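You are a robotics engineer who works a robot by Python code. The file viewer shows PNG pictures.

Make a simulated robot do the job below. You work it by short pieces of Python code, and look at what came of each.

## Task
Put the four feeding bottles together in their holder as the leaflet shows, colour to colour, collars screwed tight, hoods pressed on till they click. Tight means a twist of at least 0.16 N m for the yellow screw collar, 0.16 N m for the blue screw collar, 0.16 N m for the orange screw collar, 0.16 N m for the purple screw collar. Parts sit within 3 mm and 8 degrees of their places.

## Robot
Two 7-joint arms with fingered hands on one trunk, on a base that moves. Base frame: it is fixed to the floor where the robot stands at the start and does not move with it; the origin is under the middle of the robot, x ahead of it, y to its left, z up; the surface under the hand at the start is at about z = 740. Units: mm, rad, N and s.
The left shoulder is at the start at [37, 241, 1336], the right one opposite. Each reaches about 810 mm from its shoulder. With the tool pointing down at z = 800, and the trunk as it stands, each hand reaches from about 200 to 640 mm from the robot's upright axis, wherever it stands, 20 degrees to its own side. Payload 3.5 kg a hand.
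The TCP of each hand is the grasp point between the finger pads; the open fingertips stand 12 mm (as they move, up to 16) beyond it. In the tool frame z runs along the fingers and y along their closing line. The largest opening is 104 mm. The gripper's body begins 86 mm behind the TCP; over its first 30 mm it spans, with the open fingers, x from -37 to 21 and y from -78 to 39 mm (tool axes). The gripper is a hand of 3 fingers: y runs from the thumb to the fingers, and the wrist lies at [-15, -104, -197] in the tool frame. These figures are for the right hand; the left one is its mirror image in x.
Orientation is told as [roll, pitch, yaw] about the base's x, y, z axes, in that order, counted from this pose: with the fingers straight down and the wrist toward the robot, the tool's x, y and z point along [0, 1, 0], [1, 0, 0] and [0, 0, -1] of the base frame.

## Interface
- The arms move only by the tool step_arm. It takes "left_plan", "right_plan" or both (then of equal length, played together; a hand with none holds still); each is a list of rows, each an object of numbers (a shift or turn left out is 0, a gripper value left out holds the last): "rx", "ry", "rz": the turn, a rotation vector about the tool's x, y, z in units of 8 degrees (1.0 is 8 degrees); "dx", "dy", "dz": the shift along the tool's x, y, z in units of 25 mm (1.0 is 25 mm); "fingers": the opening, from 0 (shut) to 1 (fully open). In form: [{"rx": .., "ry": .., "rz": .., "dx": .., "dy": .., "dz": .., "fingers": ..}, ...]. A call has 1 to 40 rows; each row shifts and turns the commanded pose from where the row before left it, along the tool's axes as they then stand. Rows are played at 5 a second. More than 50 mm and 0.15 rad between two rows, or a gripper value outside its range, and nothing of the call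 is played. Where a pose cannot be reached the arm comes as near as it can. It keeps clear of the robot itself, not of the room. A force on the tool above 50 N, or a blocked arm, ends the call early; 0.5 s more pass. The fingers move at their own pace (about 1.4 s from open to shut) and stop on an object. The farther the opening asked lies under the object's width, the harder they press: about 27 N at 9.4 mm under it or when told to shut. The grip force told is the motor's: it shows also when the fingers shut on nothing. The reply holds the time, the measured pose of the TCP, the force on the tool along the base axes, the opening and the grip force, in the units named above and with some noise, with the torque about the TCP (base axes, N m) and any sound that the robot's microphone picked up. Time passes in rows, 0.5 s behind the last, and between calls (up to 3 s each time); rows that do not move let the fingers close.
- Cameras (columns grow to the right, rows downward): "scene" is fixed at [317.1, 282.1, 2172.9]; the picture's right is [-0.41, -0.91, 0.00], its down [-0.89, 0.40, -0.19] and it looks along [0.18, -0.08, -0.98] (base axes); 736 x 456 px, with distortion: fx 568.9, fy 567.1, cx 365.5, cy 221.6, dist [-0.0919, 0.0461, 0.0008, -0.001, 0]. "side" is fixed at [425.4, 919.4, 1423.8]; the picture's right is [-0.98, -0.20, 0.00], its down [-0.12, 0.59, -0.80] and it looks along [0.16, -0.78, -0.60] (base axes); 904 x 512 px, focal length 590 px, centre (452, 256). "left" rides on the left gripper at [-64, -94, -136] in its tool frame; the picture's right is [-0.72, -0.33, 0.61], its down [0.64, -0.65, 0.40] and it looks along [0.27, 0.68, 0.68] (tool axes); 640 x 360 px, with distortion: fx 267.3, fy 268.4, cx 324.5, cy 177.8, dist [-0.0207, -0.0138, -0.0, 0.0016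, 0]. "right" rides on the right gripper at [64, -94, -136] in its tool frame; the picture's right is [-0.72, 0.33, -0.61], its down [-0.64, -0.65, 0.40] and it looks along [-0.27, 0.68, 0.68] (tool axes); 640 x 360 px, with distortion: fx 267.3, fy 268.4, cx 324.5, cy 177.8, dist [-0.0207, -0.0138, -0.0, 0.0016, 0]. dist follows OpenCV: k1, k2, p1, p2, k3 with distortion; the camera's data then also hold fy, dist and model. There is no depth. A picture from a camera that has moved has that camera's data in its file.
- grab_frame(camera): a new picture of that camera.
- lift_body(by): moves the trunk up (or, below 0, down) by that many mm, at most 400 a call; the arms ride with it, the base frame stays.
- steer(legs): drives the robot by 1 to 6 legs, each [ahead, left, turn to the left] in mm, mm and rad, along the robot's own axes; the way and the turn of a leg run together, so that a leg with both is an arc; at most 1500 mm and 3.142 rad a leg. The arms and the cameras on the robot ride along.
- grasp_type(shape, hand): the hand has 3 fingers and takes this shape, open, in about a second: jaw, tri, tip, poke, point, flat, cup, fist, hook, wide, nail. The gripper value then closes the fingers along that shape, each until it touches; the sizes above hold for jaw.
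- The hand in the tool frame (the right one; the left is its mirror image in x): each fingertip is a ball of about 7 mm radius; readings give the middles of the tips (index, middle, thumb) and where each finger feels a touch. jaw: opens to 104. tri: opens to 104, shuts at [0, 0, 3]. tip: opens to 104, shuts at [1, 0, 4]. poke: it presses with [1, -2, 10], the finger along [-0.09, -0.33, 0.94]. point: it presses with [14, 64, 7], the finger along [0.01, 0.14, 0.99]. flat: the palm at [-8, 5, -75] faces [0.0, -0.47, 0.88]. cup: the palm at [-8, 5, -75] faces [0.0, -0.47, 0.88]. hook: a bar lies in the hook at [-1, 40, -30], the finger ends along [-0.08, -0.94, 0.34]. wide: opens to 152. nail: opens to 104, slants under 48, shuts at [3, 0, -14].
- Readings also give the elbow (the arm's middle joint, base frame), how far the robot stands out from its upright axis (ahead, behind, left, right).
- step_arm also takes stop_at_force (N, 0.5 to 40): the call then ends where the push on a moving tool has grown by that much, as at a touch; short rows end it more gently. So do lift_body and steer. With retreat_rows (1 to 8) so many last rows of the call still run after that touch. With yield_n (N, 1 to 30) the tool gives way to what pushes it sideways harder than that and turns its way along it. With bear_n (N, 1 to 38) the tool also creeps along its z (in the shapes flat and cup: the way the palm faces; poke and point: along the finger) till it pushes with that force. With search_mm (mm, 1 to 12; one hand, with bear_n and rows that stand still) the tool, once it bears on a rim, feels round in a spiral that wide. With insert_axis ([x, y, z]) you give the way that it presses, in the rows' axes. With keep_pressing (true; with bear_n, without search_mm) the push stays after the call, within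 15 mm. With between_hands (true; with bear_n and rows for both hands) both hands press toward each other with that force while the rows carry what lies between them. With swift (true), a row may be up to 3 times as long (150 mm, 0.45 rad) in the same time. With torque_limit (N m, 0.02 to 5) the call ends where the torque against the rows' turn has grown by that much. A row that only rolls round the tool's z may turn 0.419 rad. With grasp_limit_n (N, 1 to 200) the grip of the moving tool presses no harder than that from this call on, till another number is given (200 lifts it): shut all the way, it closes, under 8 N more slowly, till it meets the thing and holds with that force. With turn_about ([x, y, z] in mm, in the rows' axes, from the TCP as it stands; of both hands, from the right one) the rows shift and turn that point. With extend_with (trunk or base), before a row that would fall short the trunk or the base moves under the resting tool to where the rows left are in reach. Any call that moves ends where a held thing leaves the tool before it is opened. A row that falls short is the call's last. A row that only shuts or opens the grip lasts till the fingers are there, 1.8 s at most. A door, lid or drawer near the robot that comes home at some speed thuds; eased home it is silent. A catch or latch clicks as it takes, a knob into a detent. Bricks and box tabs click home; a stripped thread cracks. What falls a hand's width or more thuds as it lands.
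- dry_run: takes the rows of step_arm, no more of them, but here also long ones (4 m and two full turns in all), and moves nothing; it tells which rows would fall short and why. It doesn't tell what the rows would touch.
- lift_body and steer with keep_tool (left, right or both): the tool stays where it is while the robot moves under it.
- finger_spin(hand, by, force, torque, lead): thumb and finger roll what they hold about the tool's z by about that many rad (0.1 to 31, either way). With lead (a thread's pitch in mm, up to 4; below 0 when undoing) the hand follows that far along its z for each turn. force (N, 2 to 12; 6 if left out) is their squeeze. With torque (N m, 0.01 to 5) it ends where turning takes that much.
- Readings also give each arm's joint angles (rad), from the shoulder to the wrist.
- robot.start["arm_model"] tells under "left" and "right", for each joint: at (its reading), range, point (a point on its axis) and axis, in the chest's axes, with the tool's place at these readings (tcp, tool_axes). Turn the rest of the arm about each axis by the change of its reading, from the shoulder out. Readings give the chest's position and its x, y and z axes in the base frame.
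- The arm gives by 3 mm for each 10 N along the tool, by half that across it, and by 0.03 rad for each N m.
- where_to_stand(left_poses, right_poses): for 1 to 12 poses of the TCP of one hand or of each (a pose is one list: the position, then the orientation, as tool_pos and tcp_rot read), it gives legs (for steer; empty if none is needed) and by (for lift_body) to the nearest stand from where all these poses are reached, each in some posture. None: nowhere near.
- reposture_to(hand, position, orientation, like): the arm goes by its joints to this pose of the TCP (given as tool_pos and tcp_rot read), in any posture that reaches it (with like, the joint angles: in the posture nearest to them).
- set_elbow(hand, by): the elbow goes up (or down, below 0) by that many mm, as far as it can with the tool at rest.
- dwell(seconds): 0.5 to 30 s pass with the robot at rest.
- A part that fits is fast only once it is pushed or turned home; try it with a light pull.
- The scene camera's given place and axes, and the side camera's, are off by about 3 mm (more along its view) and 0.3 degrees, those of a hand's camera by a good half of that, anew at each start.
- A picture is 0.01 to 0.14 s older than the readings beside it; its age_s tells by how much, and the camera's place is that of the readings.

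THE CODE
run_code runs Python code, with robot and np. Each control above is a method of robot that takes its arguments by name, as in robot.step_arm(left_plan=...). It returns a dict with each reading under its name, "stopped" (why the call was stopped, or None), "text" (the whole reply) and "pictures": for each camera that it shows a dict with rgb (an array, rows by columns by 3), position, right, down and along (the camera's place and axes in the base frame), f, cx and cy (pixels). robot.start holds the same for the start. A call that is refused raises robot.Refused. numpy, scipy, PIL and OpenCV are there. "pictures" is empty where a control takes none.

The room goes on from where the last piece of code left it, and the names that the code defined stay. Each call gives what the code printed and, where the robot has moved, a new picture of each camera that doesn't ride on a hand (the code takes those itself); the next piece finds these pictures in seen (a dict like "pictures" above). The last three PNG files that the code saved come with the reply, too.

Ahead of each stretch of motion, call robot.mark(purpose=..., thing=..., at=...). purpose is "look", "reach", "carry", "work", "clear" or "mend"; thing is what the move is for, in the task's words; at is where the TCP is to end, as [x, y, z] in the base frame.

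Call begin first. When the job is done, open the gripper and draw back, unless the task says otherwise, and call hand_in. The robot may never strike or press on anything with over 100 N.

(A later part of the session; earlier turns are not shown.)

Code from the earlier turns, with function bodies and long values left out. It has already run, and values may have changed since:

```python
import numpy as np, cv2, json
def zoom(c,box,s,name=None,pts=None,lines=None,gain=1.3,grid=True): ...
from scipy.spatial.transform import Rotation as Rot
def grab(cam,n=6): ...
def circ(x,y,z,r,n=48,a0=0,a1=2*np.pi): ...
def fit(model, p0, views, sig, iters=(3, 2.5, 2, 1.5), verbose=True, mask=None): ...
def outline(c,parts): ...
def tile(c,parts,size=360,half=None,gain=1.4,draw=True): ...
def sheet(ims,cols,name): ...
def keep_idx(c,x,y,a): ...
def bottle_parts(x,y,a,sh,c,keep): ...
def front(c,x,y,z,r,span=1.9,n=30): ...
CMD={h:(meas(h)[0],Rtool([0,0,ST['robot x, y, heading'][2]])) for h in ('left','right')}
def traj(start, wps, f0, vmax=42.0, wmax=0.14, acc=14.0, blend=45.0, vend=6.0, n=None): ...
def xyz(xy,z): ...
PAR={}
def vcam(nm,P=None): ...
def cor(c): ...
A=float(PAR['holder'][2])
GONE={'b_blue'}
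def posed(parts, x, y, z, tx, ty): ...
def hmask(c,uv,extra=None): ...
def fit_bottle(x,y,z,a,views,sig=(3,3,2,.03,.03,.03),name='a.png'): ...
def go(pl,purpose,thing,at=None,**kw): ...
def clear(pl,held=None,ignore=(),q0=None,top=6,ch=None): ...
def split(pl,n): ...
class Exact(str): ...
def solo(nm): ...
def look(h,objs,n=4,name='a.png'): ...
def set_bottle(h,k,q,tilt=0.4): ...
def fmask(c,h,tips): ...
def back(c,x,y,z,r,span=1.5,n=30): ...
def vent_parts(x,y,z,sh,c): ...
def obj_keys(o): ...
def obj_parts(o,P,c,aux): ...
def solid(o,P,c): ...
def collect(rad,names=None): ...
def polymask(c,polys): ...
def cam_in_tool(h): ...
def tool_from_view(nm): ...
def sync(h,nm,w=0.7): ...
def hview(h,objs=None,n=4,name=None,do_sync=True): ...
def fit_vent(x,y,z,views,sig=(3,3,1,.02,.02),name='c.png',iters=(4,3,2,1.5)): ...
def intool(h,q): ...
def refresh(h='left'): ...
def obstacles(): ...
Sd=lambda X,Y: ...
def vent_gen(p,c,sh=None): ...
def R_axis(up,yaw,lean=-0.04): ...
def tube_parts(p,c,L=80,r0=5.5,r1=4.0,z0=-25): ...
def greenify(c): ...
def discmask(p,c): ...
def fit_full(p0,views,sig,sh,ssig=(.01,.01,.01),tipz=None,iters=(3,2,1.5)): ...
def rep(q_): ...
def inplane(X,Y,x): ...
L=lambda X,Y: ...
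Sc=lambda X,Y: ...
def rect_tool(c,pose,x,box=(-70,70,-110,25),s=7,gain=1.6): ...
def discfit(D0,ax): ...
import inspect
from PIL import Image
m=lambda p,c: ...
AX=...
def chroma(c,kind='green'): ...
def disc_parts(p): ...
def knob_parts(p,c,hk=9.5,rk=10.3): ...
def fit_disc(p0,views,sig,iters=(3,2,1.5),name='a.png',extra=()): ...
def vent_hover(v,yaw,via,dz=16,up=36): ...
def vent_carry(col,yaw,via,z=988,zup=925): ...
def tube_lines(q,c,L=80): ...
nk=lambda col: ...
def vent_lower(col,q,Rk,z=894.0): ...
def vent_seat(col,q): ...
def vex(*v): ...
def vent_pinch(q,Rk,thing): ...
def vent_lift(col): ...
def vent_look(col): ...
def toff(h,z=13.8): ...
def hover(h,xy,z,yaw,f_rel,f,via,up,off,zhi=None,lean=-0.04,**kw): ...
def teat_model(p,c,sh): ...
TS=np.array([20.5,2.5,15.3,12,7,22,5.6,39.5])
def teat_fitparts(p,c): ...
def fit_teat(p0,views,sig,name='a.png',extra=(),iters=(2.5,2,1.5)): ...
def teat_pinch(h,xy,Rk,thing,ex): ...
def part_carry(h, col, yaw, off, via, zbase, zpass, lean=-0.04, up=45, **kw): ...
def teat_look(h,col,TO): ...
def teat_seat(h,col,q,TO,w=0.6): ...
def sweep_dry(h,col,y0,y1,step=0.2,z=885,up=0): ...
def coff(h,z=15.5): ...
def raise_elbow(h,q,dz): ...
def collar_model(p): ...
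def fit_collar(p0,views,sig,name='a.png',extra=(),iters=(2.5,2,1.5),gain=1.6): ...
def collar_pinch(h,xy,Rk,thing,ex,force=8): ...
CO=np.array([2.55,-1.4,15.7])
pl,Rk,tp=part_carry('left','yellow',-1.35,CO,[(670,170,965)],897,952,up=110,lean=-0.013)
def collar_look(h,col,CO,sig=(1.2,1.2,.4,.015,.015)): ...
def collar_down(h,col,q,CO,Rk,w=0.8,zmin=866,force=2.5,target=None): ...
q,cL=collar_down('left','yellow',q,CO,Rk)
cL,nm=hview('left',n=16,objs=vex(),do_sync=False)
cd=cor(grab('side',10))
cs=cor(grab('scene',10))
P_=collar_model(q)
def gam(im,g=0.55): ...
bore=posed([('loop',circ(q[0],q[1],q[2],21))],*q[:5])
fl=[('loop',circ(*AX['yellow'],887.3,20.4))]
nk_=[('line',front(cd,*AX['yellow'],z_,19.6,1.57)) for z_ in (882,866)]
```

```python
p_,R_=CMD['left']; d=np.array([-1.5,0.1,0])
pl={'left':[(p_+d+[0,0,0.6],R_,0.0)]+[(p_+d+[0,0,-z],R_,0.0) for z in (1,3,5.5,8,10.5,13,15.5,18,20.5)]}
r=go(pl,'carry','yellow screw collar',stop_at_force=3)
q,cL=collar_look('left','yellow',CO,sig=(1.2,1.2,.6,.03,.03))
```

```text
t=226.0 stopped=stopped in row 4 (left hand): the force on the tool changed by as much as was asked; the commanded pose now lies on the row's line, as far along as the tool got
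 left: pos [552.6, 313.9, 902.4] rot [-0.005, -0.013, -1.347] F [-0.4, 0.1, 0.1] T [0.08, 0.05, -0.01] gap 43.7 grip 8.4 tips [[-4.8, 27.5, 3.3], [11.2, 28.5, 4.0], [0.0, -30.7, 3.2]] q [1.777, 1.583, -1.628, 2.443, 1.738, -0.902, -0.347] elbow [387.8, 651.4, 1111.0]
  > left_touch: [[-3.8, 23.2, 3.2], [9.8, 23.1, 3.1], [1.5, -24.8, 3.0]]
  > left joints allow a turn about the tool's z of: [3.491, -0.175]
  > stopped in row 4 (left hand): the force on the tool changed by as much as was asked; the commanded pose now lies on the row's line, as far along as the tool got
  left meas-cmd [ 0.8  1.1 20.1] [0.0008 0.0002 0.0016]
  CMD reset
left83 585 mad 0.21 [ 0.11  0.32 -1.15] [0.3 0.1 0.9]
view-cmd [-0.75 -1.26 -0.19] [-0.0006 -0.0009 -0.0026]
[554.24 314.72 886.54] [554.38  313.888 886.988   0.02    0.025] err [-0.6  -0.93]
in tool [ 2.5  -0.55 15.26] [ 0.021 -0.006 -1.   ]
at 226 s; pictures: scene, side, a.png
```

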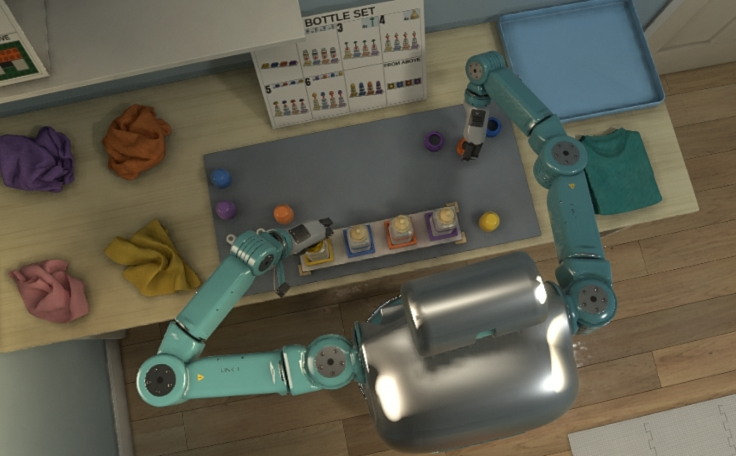

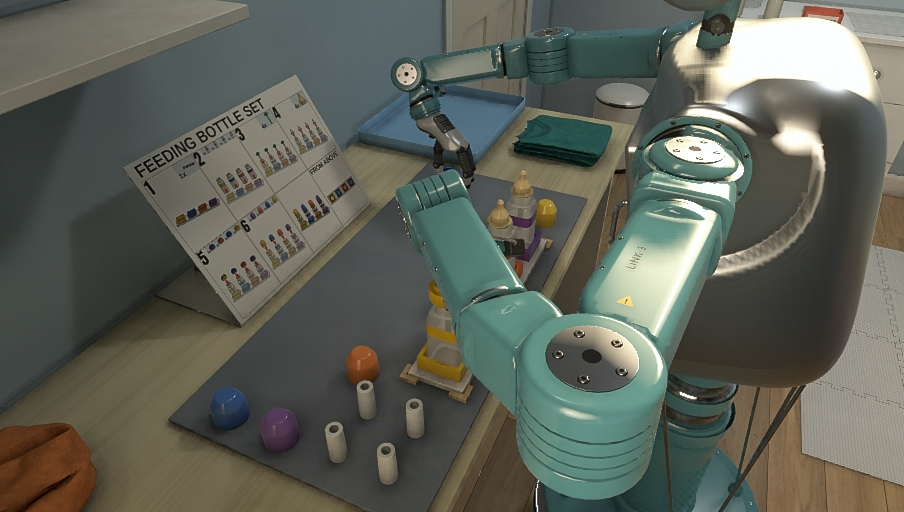

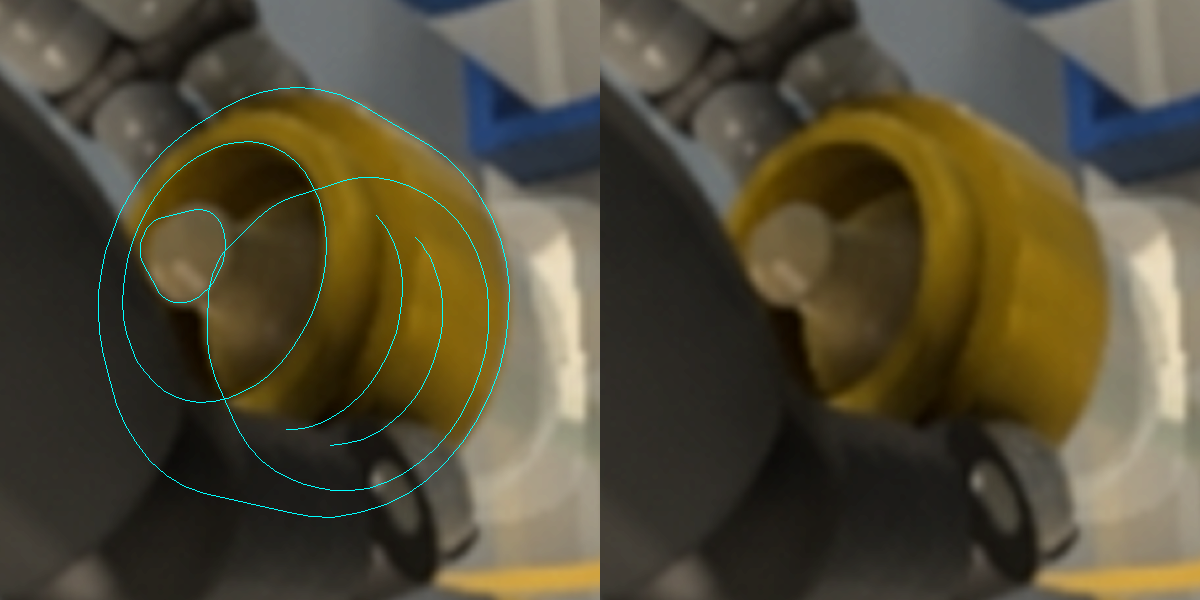

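```python
def ft(h,n=16):
    F=[];T=[];P_=[]
    for i in range(n):
        r=robot.grab_frame(camera=h)
        F.append(r[h+'_contact_force']); T.append(r[h+'_wrist_torque']); P_.append(r[h+'_tool_pos'])
    F=np.array(F);T=np.array(T);P_=np.array(P_)
    print('F',F.mean(0).round(2),F.std(0).round(2),'T',T.mean(0).round(4),T.std(0).round(3),'P',P_.mean(0).round(2),P_.std(0).round(2),'t',r.get('clock'))
    return F.mean(0),T.mean(0)
r=robot.grab_frame(camera='left'); print([k for k in r]); print(r['text'][:600])
F0,T0=ft('left')
```

```text
['stopped', 'text', 'taken', 'pictures']
taken
Traceback (most recent call last):
  File "code123", line 10, in <module>
    F0,T0=ft('left')
          ~~^^^^^^^^
  File "code123", line 5, in ft
    F.append(r[h+'_contact_force']); T.append(r[h+'_wrist_torque']); P_.append(r[h+'_tool_pos'])
             ~^^^^^^^^^^^^^^^^^^^^
KeyError: 'left_contact_force'
at 226 s; pictures: none, as the robot has not moved
```

```python
for i in range(4):
    r=robot.dry_run(left_plan=[{'dz':0}]); print({k:r[k] for k in r if 'torque' in k or 'force' in k or k=='clock' or 'touch' in k or 'tool_pos' in k})
print([k for k in r])
```

```text
{}
{}
{}
{}
['stopped', 'text', 'every row is in reach', 'left fingertips at the last pose, as now bent (base frame)', 'pictures']
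at 226 s; pictures: scene, side
```

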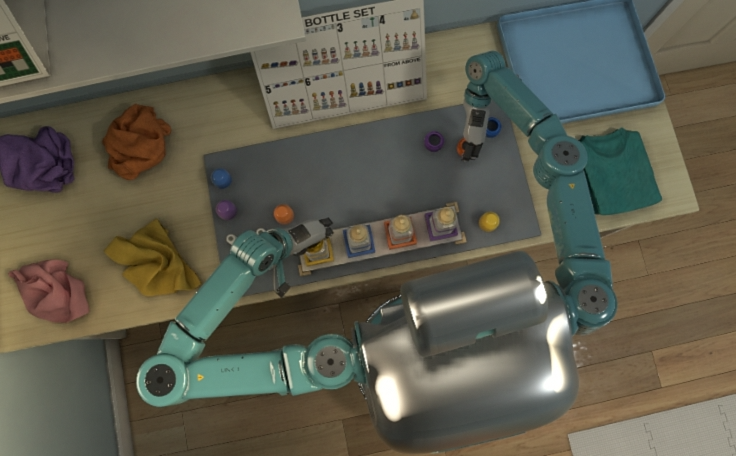

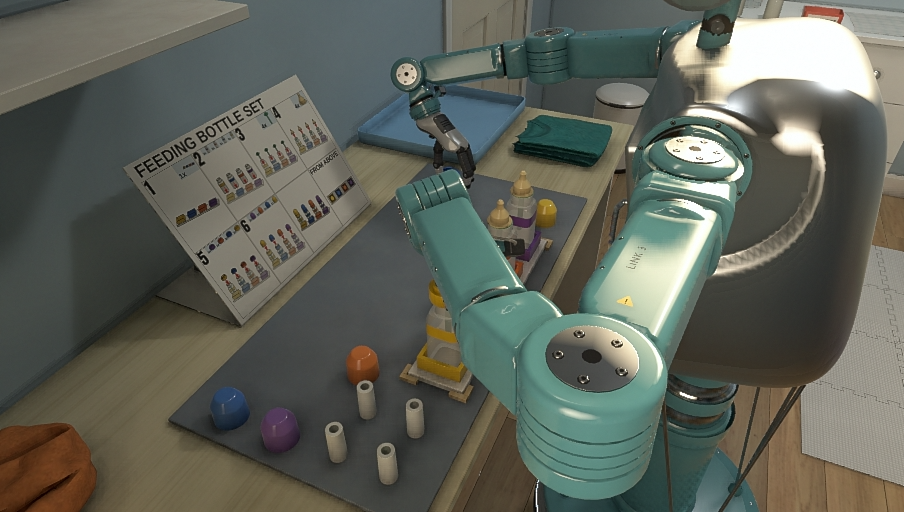

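```python
def press_read(h,dz,d=(0,0),lift=0,thing='screw collar',purpose='carry',n=1):
    p_,R_=CMD[h]; d=np.array([d[0],d[1],0.]); tr=[]
    if lift: tr+=[(p_+[0,0,lift],R_,0.0),(p_+d+[0,0,lift],R_,0.0)]
    tr+=[(p_+d+[0,0,-dz],R_,0.0)]*(1+n)
    r=go({h:tr},purpose,thing,gain=0.0)
    F=np.array(r.get(h+'_mean force',r[h+'_contact_force'])); T=np.array(r[h+'_wrist_torque'])
    if F[2]>1:
        rr=np.array([-(T[1]*1000+15*F[0]),T[0]*1000-15*F[1]])/F[2]; c_=(R_@CO)[:2]
        print('F',F,'contact from the collar centre (world xy)',(rr-c_).round(1))
    return r
r=press_read('left',2.2,thing='yellow screw collar',n=2)
cL,nm=hview('left',n=6,objs=vex(),do_sync=False)
p_,R_=tool_from_view(nm); e=p_+R_@CO
q=fit_collar([*e,0,0],[cL],(1.2,1.2,.6,.03,.03),extra=teat_model([*AX['yellow'],884.5,0,0],cL,TS)); print(e.round(2),q.round(3))
```

```text
t=226.7 stopped=None
 left: pos [552.3, 312.4, 901.2] rot [-0.005, -0.014, -1.35] F [-0.4, 0.6, 3.0] T [0.08, -0.01, 0.02] gap 43.7 grip 8.3 tips [[-4.8, 27.5, 3.3], [11.2, 28.5, 4.0], [0.0, -30.7, 3.2]] q [1.773, 1.585, -1.628, 2.443, 1.735, -0.899, -0.347] elbow [387.8, 651.4, 1111.0]
  > left_mean force: [-0.34, 0.7, 3.18]
  > left_touch: [[-4.7, 23.0, 3.0], [9.6, 23.1, 2.7], [0.2, -25.0, 3.5]]
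  > right_mean force: [0.23, -0.07, 0.1]
  > left joints allow a turn about the tool's z of: [3.491, -0.175]
  left meas-cmd [ 0.2 -0.6  1.1] [-0.0006  0.0004 -0.0012]
F [-0.34  0.7   3.18] contact from the collar centre (world xy) [ 2.6 20.2]
left84 587 mad 0.22 [-0.1  -0.51  0.85] [-0.3 -0.5  0.5]
[554.   314.72 885.63] [554.283 314.288 885.977   0.04    0.012]
at 227 s; pictures: scene, side, a.png
```

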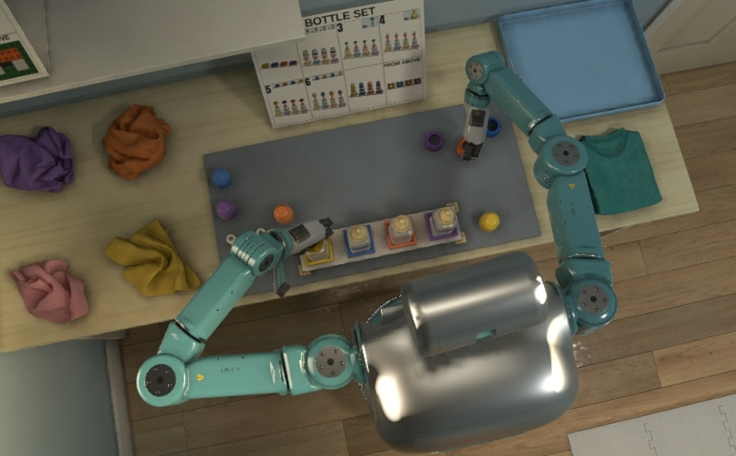

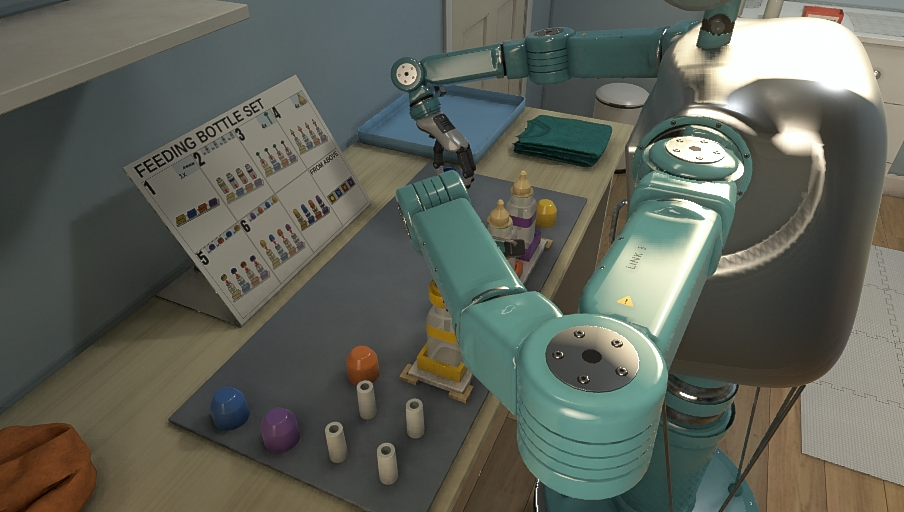

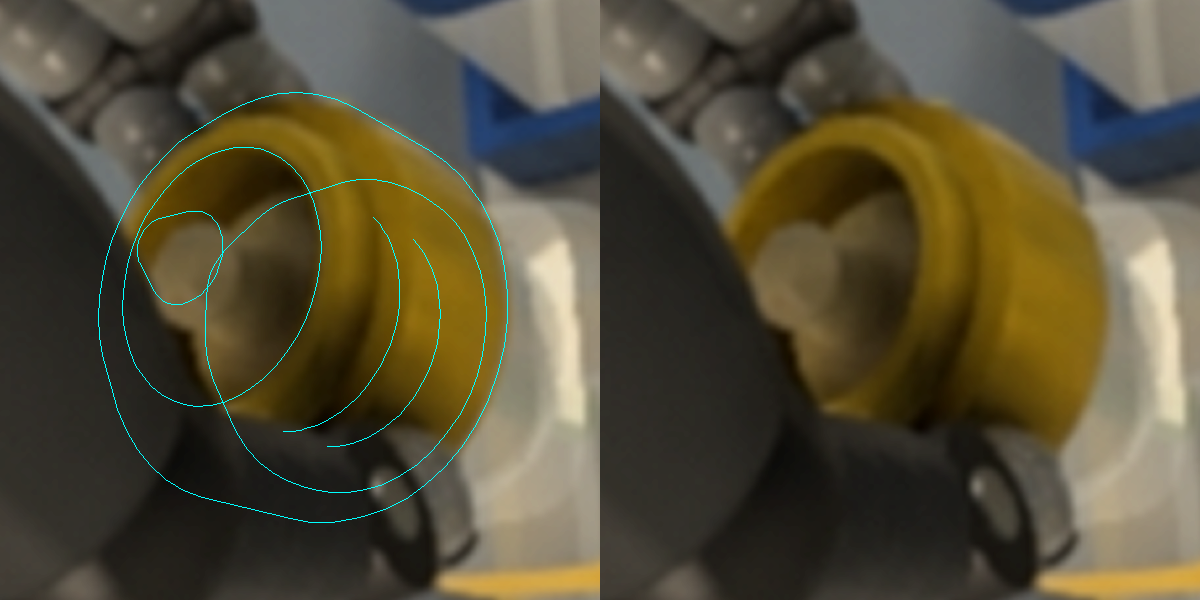

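```python
p_,R_=CMD['left']; d=np.array([0.15,1.0,0])
pl={'left':[(p_+[0,0,3.0],R_,0.0),(p_+d+[0,0,3.0],R_,0.0)]+[(p_+d+[0,0,-z],R_,0.0) for z in (-1,1,3,5.5,8,10.5,13,15.5,18)]}
r=go(pl,'carry','yellow screw collar',stop_at_force=4)
q,cL=collar_look('left','yellow',CO,sig=(1.2,1.2,.6,.03,.03))
```

```text
t=228.4 stopped=stopped in row 6 (left hand): the force on the tool changed by as much as was asked; the commanded pose now lies on the row's line, as far along as the tool got
 left: pos [553.5, 313.4, 901.0] rot [-0.007, -0.014, -1.349] F [-0.2, -0.2, 1.8] T [0.06, 0.02, 0.0] gap 43.7 grip 7.7 tips [[-5.5, 28.3, 2.3], [10.4, 29.5, 3.5], [0.9, -30.1, 3.0]] q [1.77, 1.587, -1.625, 2.44, 1.74, -0.901, -0.353] elbow [387.7, 653.5, 1111.6]
  > left_touch: [[-2.9, 22.3, 3.0], [10.4, 22.6, 2.5], [0.7, -25.1, 2.8]]
  > left joints allow a turn about the tool's z of: [3.491, -0.175]
  > stopped in row 6 (left hand): the force on the tool changed by as much as was asked; the commanded pose now lies on the row's line, as far along as the tool got
  left meas-cmd [ 1.3 -0.6 18.9] [-0.001   0.0024 -0.0002]
  CMD reset
left85 581 mad 0.21 [-0.14  0.16  0.1 ] [ 0.4 -0.6  0.9]
view-cmd [-1.35  0.23  0.71] [ 0.0008 -0.003  -0.0003]
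[554.71 315.26 885.77] [554.717 314.601 886.138   0.054   0.017] err [-0.26 -0.22]
in tool [ 2.41 -0.76 15.34] [ 0.052  0.009 -0.999]
at 228 s; pictures: scene, side, a.png
```

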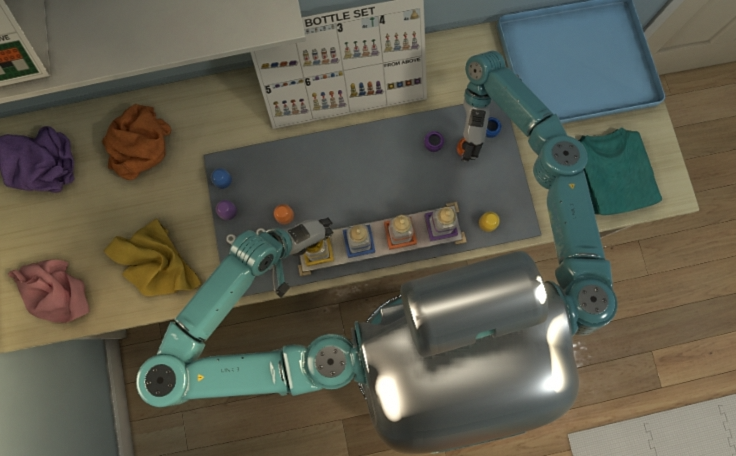

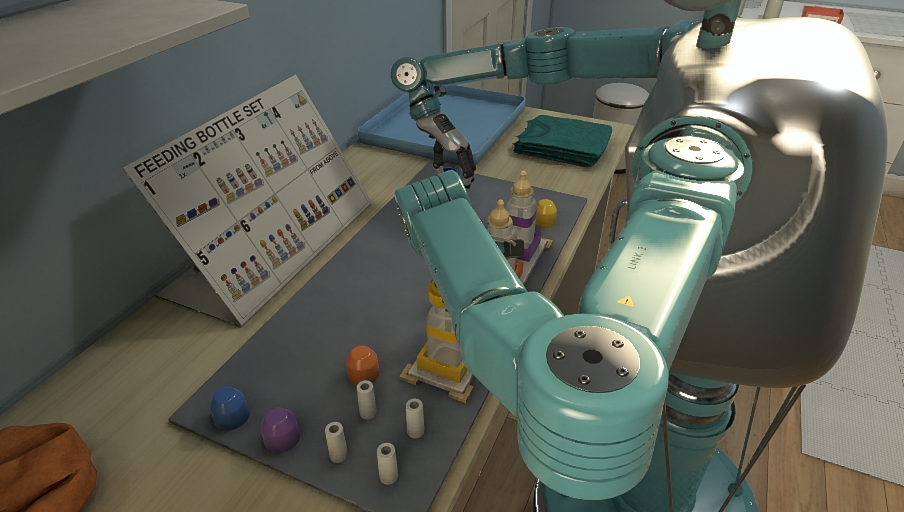

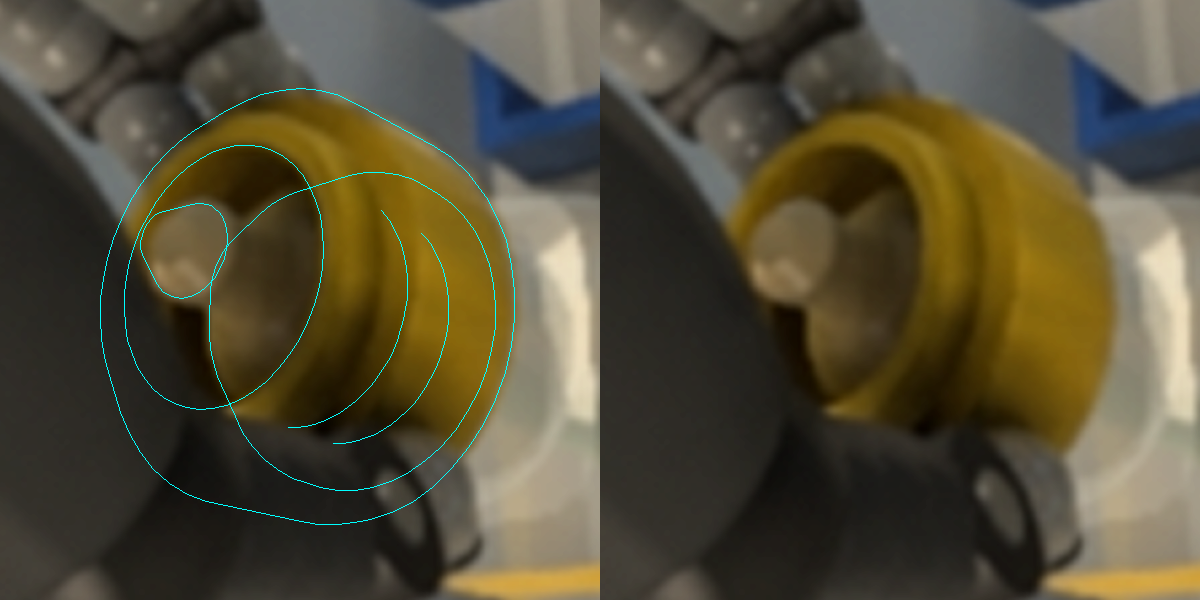

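```python
def about(h,CO,steps):
    # steps: (shift of the part's base centre in world, extra lean of its top toward world (x,y))
    p_,R_=CMD[h]; B=p_+R_@CO; tr=[]
    for d,(tx,ty) in steps:
        D=Rot.from_rotvec([-ty,tx,0]).as_matrix(); R2=D@R_; tr.append((B+np.array(d)-R2@CO,R2,0.0))
    return tr
n_=CMD['left'][1][:,0].copy(); n_[2]=0; Z=np.array([0,0,1.]); yb=np.array([0,0.3,0])
S=[(0.7*Z,0),(0.7*Z-1.0*n_+yb,0),(0.6*Z-1.8*n_+yb,0),(-0.1*Z-1.8*n_+yb,-0.02),(-0.8*Z-1.5*n_+yb,-0.04),(-1.0*Z-0.6*n_+yb,-0.05),(-1.0*Z+0.4*n_+yb,-0.05)]+[(-z*Z+0.4*n_+yb,-0.05) for z in (2.5,4.5,7,9.5,12,14.5,17,19)]
pl={'left':about('left',CO,[(d,(t*n_[0],t*n_[1])) for d,t in S])}
r=go(pl,'carry','yellow screw collar',stop_at_force=4)
q,cL=collar_look('left','yellow',CO,sig=(1.2,1.2,.6,.03,.03))
```

```text
t=230.3 stopped=stopped in row 7 (left hand): the force on the tool changed by as much as was asked; the commanded pose now lies on the row's line, as far along as the tool got
 left: pos [551.4, 314.6, 901.4] rot [0.044, -0.01, -1.35] F [0.1, -0.1, 2.9] T [-0.03, 0.0, 0.0] gap 42.5 grip 8.0 tips [[-6.0, 28.7, 4.2], [10.4, 29.5, 3.5], [-1.1, -30.3, 3.5]] q [1.763, 1.606, -1.62, 2.484, 1.67, -0.885, -0.323] elbow [381.7, 654.9, 1112.7]
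  > left_touch: [[-3.8, 23.1, 3.7], [10.6, 24.4, 3.1], [0.2, -24.3, 2.7]]
  > left joints allow a turn about the tool's z of: [3.491, 0.0]
  > stopped in row 7 (left hand): the force on the tool changed by as much as was asked; the commanded pose now lies on the row's line, as far along as the tool got
  left meas-cmd [-0.8  0.8 19. ] [ 0.0035  0.002  -0.0001]
  CMD reset
left86 576 mad 0.21 [-0.31 -0.1  -0.95] [ 0.3 -1.2  1.3]
view-cmd [-0.51 -0.24 -0.76] [-0.0021 -0.0014  0.0011]
[553.94 316.34 885.28] [552.717 315.075 885.195   0.071   0.028] err [-2.26  0.25]
in tool [ 1.08 -0.44 15.73] [ 0.12  -0.    -0.993]
at 230 s; pictures: scene, side, a.png
```

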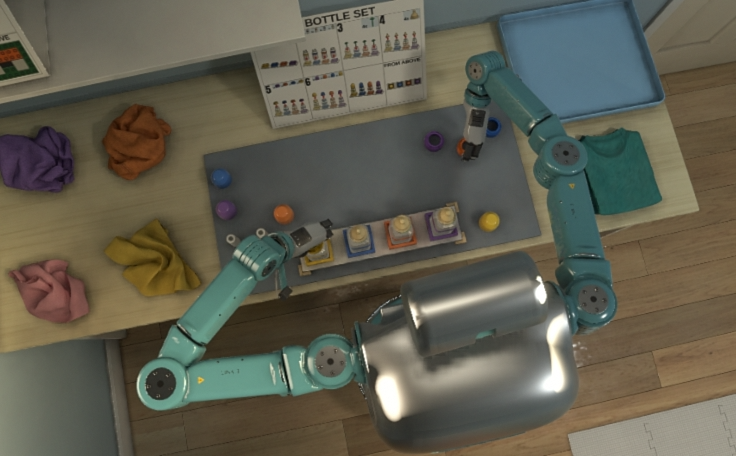

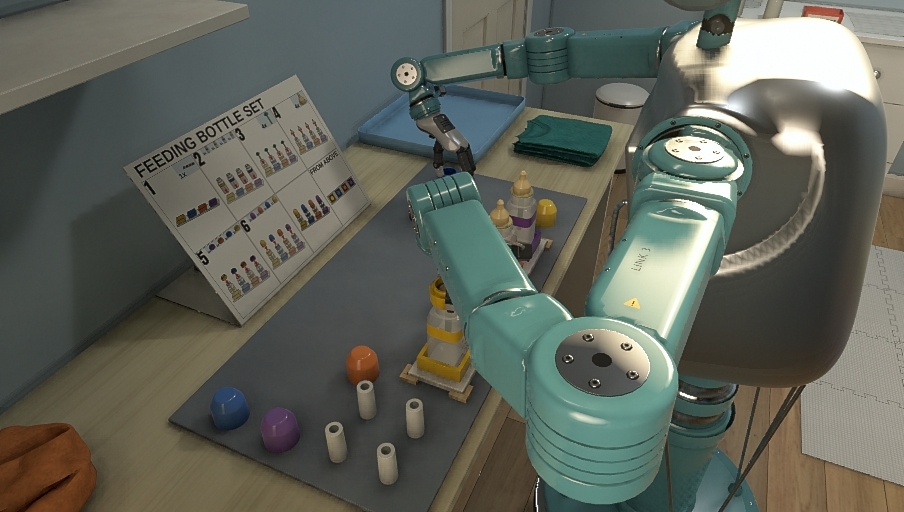

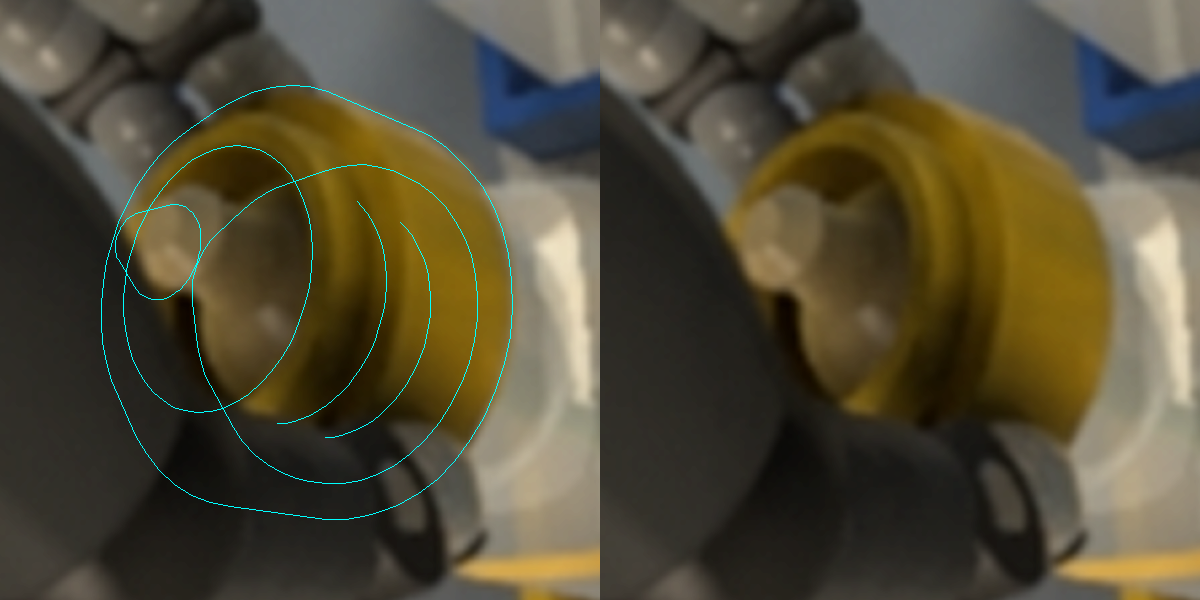

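```python
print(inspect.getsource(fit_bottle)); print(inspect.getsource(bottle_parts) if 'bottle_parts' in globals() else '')
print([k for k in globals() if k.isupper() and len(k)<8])
cd=cor(grab('side',10)); cd['name']='sideX'; cs=cor(grab('scene',10)); cs['name']='sceneX'
cL,nm=hview('left',n=16,objs=vex(),do_sync=False)
zoom(cL,(280,170,480,330),6,'a.png',grid=False,gain=1.7)
zoom(cd,(410,270,490,390),9,'b.png',grid=False,gain=1.4,lines=outline(cd,collar_model(q)))
```

```text
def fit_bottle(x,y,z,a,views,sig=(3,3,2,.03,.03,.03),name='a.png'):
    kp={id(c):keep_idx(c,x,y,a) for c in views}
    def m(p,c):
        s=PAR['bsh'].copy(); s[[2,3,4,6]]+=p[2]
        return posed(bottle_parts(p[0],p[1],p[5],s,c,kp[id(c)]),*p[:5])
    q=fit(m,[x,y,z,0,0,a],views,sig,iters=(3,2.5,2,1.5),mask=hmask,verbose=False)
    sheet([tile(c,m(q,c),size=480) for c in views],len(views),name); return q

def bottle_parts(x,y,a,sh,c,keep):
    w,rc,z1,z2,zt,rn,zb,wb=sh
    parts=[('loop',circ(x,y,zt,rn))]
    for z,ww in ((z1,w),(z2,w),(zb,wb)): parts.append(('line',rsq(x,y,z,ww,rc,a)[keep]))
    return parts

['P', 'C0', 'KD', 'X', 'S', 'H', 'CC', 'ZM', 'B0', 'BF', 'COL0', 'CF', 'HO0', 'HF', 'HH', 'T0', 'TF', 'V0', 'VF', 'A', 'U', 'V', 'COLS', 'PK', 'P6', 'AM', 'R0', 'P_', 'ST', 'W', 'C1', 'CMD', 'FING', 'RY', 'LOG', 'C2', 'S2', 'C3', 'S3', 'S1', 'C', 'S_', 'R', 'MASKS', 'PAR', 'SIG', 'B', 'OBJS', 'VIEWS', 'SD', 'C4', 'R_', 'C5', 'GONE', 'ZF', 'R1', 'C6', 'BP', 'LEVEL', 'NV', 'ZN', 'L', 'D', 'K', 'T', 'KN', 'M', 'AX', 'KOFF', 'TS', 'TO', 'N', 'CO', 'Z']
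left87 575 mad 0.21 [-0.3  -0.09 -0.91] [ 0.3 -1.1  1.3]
at 230 s; pictures: a.png, b.png
```

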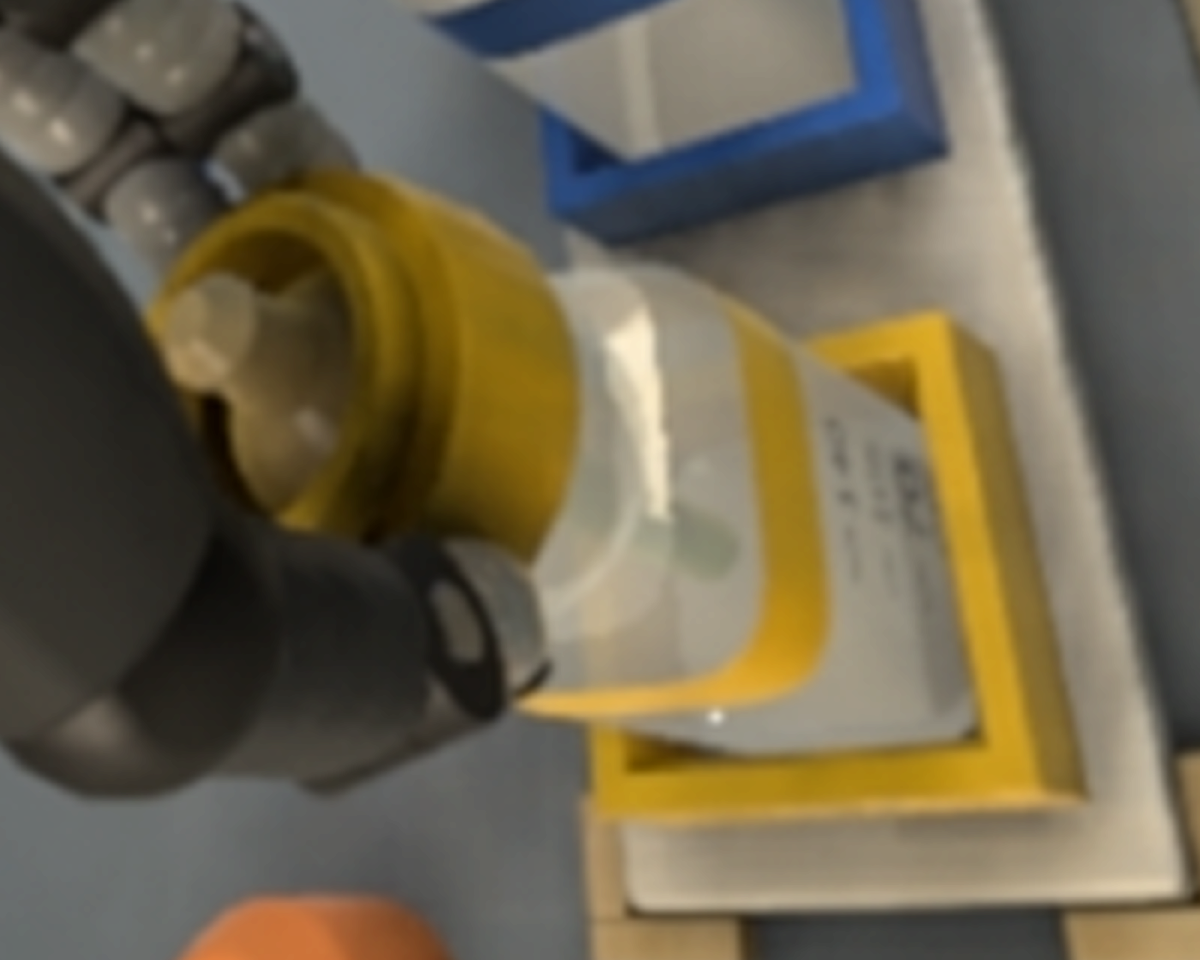

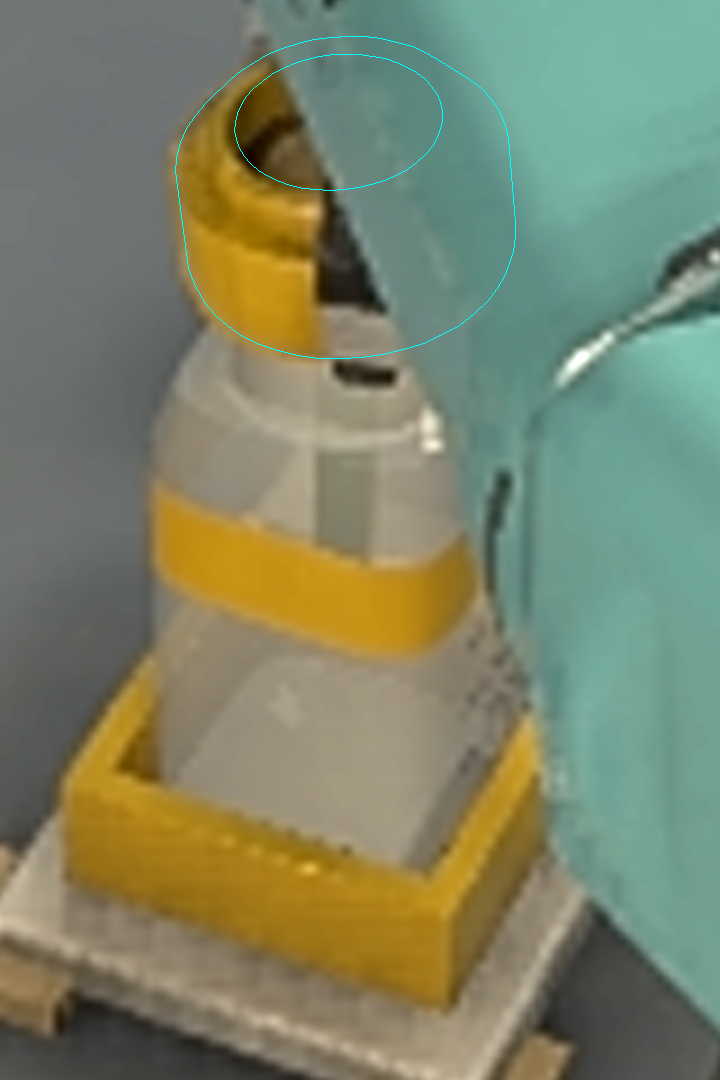

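```python
def band_fit(views,col,sig=(.3,.3,.03,.03,.1)):
    x,y,a=PAR['B_'+col]; kp={id(c):keep_idx(c,x,y,a) for c in views}
    def m(p,c):
        s=PAR['bsh'].copy(); s[[2,3,4,6]]+=761.2
        return posed(bottle_parts(p[0],p[1],p[4],s,c,kp[id(c)])[1:3],p[0],p[1],761.2,p[2],p[3])
    q=fit(m,[x,y,0,0,a],views,sig,iters=(3,2,1.5),mask=hmask,verbose=False)
    return q,m
ims=[]
for nm in ['left80','left82','left83','left84','left85','left87']:
    c=vcam(nm); qb,m_=band_fit([c],'yellow')
    top=qb[:2]+qb[2:4]*123
    qn=fit(lambda p,c:[('hull',np.vstack([circ(p[0],p[1],884.5+34.5,5.6),circ(p[0],p[1],884.5+39.5,3.1)]))],AX['yellow']+{'left84':[0,3.],'left87':[-2.5,0]}.get(nm,[0,0]),[c],(3,3),iters=(2,1.5,1.2),mask=hmask,verbose=False)
    print(nm,'neck-top offset',(top-AX['yellow']).round(2),'twist %.3f'%(qb[4]-A),'nipple offset',(qn-AX['yellow']).round(2))
    ims.append(zoom(c,(295,190,425,300),4,grid=False,gain=1.8,lines=outline(c,m_(qb,c)+[('hull',np.vstack([circ(*qn,919,5.6),circ(*qn,924,3.1)]))])))
sheet(ims,3,'a.png')
```

```text
left80 neck-top offset [-0.04 -1.62] twist -0.010 nipple offset [ 0.43 -0.48]
left82 neck-top offset [-0.17 -1.52] twist -0.011 nipple offset [0.66 0.22]
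left83 neck-top offset [-0.08 -1.61] twist -0.008 nipple offset [-0.15  0.25]
left84 neck-top offset [-0.13 -1.43] twist -0.013 nipple offset [-1.8  3.1]
left85 neck-top offset [-0.14 -1.54] twist -0.014 nipple offset [-0.37  0.51]
left87 neck-top offset [-1.31 -1.28] twist -0.008 nipple offset [-2.66 -0.36]
at 230 s; pictures: a.png
```

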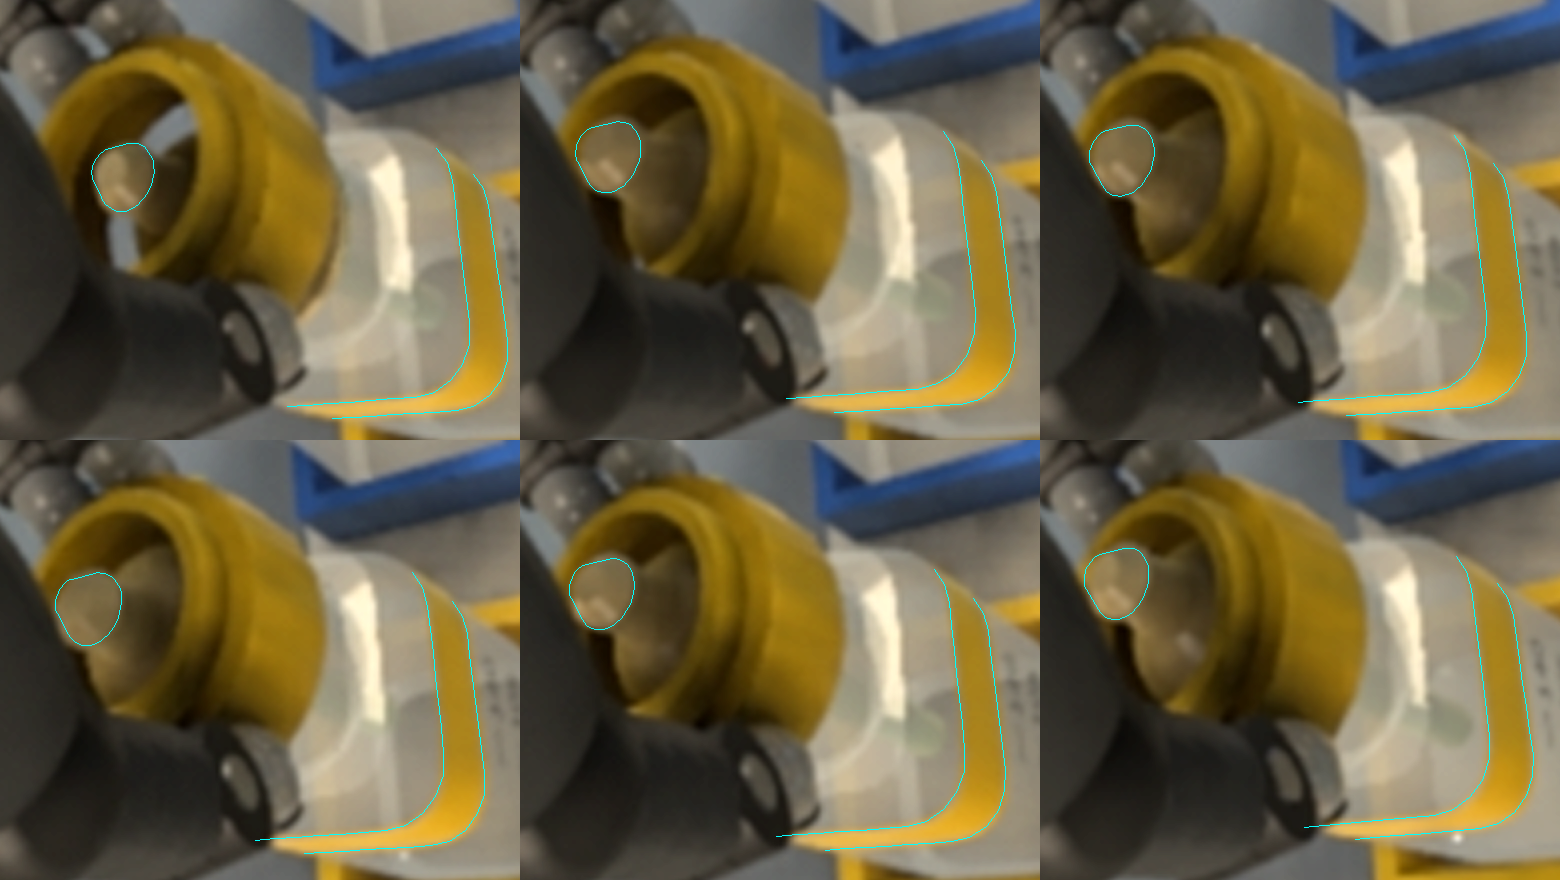

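```python
CO2=np.array([1.1,-0.5,15.7])
p_,R_=CMD['left']; B_=p_+R_@CO2; print(B_)
Rk=R_axis([0,0,1],-1.35,-0.013); Bt=np.array([554.8,314.9,893.0])
tr=about('left',CO2,[(2.5*Z+0.3*n_,(0,0))])+traj((p_+2.5*Z+0.3*n_,R_),[(Bt-Rk@CO2,Rk,0.0)],0.0,acc=6,vend=3)
r=go({'left':tr},'mend','yellow screw collar')
q,cL=collar_look('left','yellow',CO2,sig=(1.2,1.2,.6,.1,.05))
def nipple(c,col,guess=(0,0)):
    return fit(lambda p,c:[('hull',np.vstack([circ(p[0],p[1],884.5+34.5,5.6),circ(p[0],p[1],884.5+39.5,3.1)]))],AX[col]+guess,[c],(3,3),iters=(2,1.5,1.2),mask=hmask,verbose=False)-AX[col]
qb,m_=band_fit([cL],'yellow'); print('top',(qb[:2]+qb[2:4]*123-AX['yellow']).round(2),'nipple',nipple(cL,'yellow',(-1,0)).round(2))
cd=cor(grab('side',10)); cd['name']='sideX'
zoom(cd,(420,265,475,325),14,'b.png',grid=False,gain=1.4,lines=outline(cd,collar_model(q)+[('line',front(cd,*AX['yellow'],z_,r_,1.57)) for z_,r_ in ((884.5,20.4),(866,19.6))]))
```

```text
[552.72719867 315.138153   885.2274683 ]
t=231.6 stopped=None
 left: pos [553.2, 313.7, 908.2] rot [0.004, -0.015, -1.349] F [0.1, -0.4, 0.0] T [0.03, 0.03, 0.0] gap 42.8 grip 7.6 tips [[-6.0, 28.7, 4.2], [10.4, 29.5, 3.5], [-0.1, -30.3, 3.1]] q [1.773, 1.59, -1.6, 2.443, 1.751, -0.916, -0.349] elbow [385.6, 650.9, 1111.2]
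  > left_touch: [[-3.6, 22.9, 3.8], [10.1, 23.7, 4.3], [0.7, -25.2, 1.9]]
  > left joints allow a turn about the tool's z of: [3.491, -0.175]
  left meas-cmd [-0.6 -0.7 -0.5] [-0.0011 -0.0043  0.0011]
left88 586 mad 0.22 [-0.14 -0.05  0.32] [-0.3 -0.3  1.6]
view-cmd [-0.24  0.35 -0.8 ] [-0.0001 -0.0033  0.0006]
[554.51 314.93 892.29] [551.676 314.55  892.394   0.14    0.039] err [-3.3  -0.27]
in tool [-1.75 -0.75 15.59] [ 0.148  0.007 -0.989]
top [-0.1  -1.47] nipple [-0.91 -0.64]
at 232 s; pictures: scene, side, a.png, b.png
```

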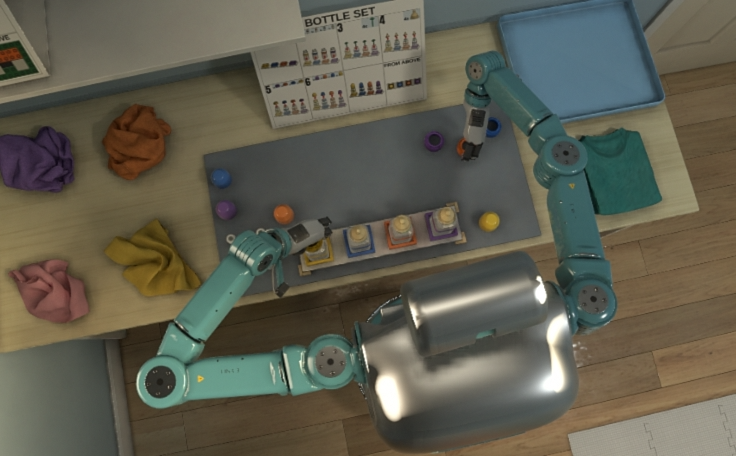

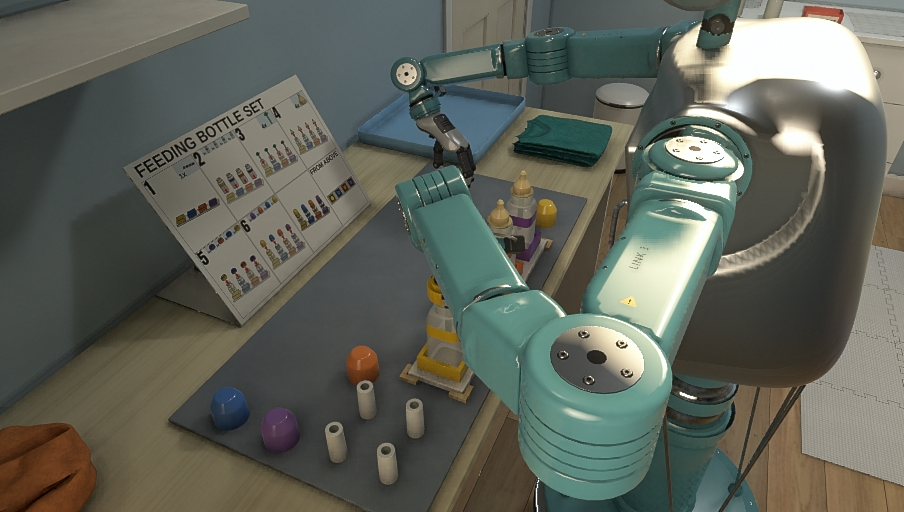

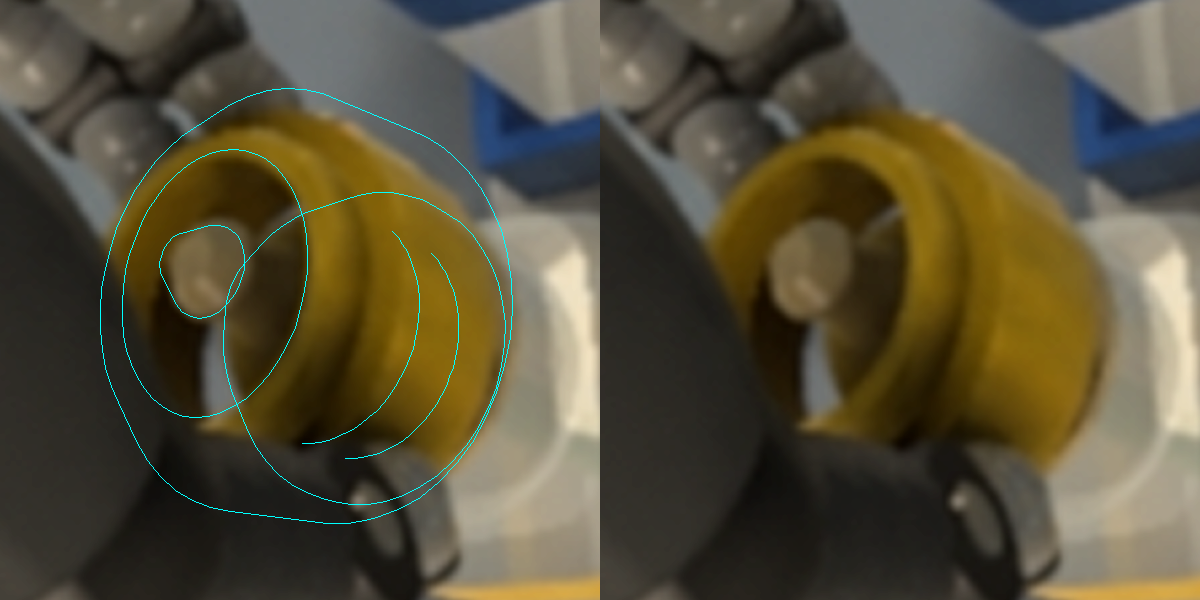

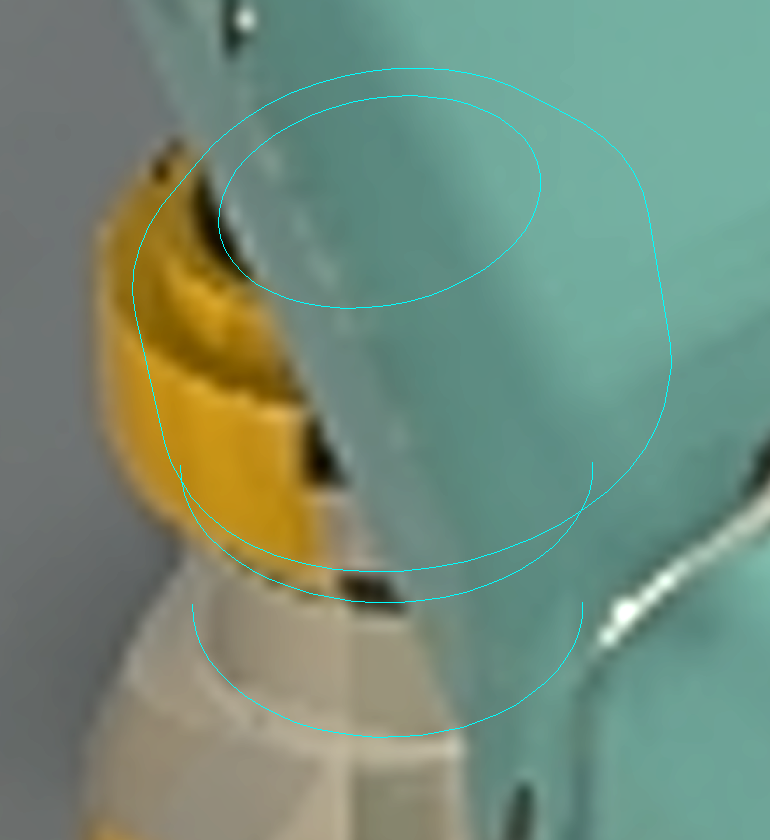

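```python
def hue_img(c,col):
    im=cv2.GaussianBlur(c['rgb'].astype(np.float32),(0,0),0.4); R_,G_,B_=im[...,0],im[...,1],im[...,2]; S_=R_+G_+B_+20
    g={'yellow':((R_+G_)/2-B_)/S_,'orange':(R_-(G_+B_)/2)/S_,'purple':((R_+B_)/2-G_)/S_*2,'blue':(B_-R_)/S_}[col]
    return g
def lin_hue(c,col):
    im=c['rgb'].astype(np.float32); R_,G_,B_=im[...,0],im[...,1],im[...,2]
    g={'yellow':((R_+G_)/2-B_),'orange':(R_-(G_+B_)/2),'purple':((R_+B_)/2-G_)*2,'blue':(B_-R_)}[col]
    d=dict(c); d.pop('_f',None); d['rgb']=np.repeat((g+40)[...,None],3,2); d['ch']=True; return d
ims=[]
for nm in ['left77','left79','left88']:
    c=vcam(nm); e=[*PAR['c_yellow'],749.3,0,0] if nm!='left88' else [554.8,314.9,892.3,0.05,0.01]
    d=lin_hue(c,'yellow'); d['rgb']=np.clip(d['rgb'],0,255).astype(np.uint8)
    ims+=[tile(c,collar_model(e),size=520,gain=2),tile(d,collar_model(e),size=520,gain=1.8),tile(c,collar_model(e),size=520,gain=2,draw=False)]
sheet(ims,3,'a.png')
```

```text
at 232 s; pictures: a.png
```

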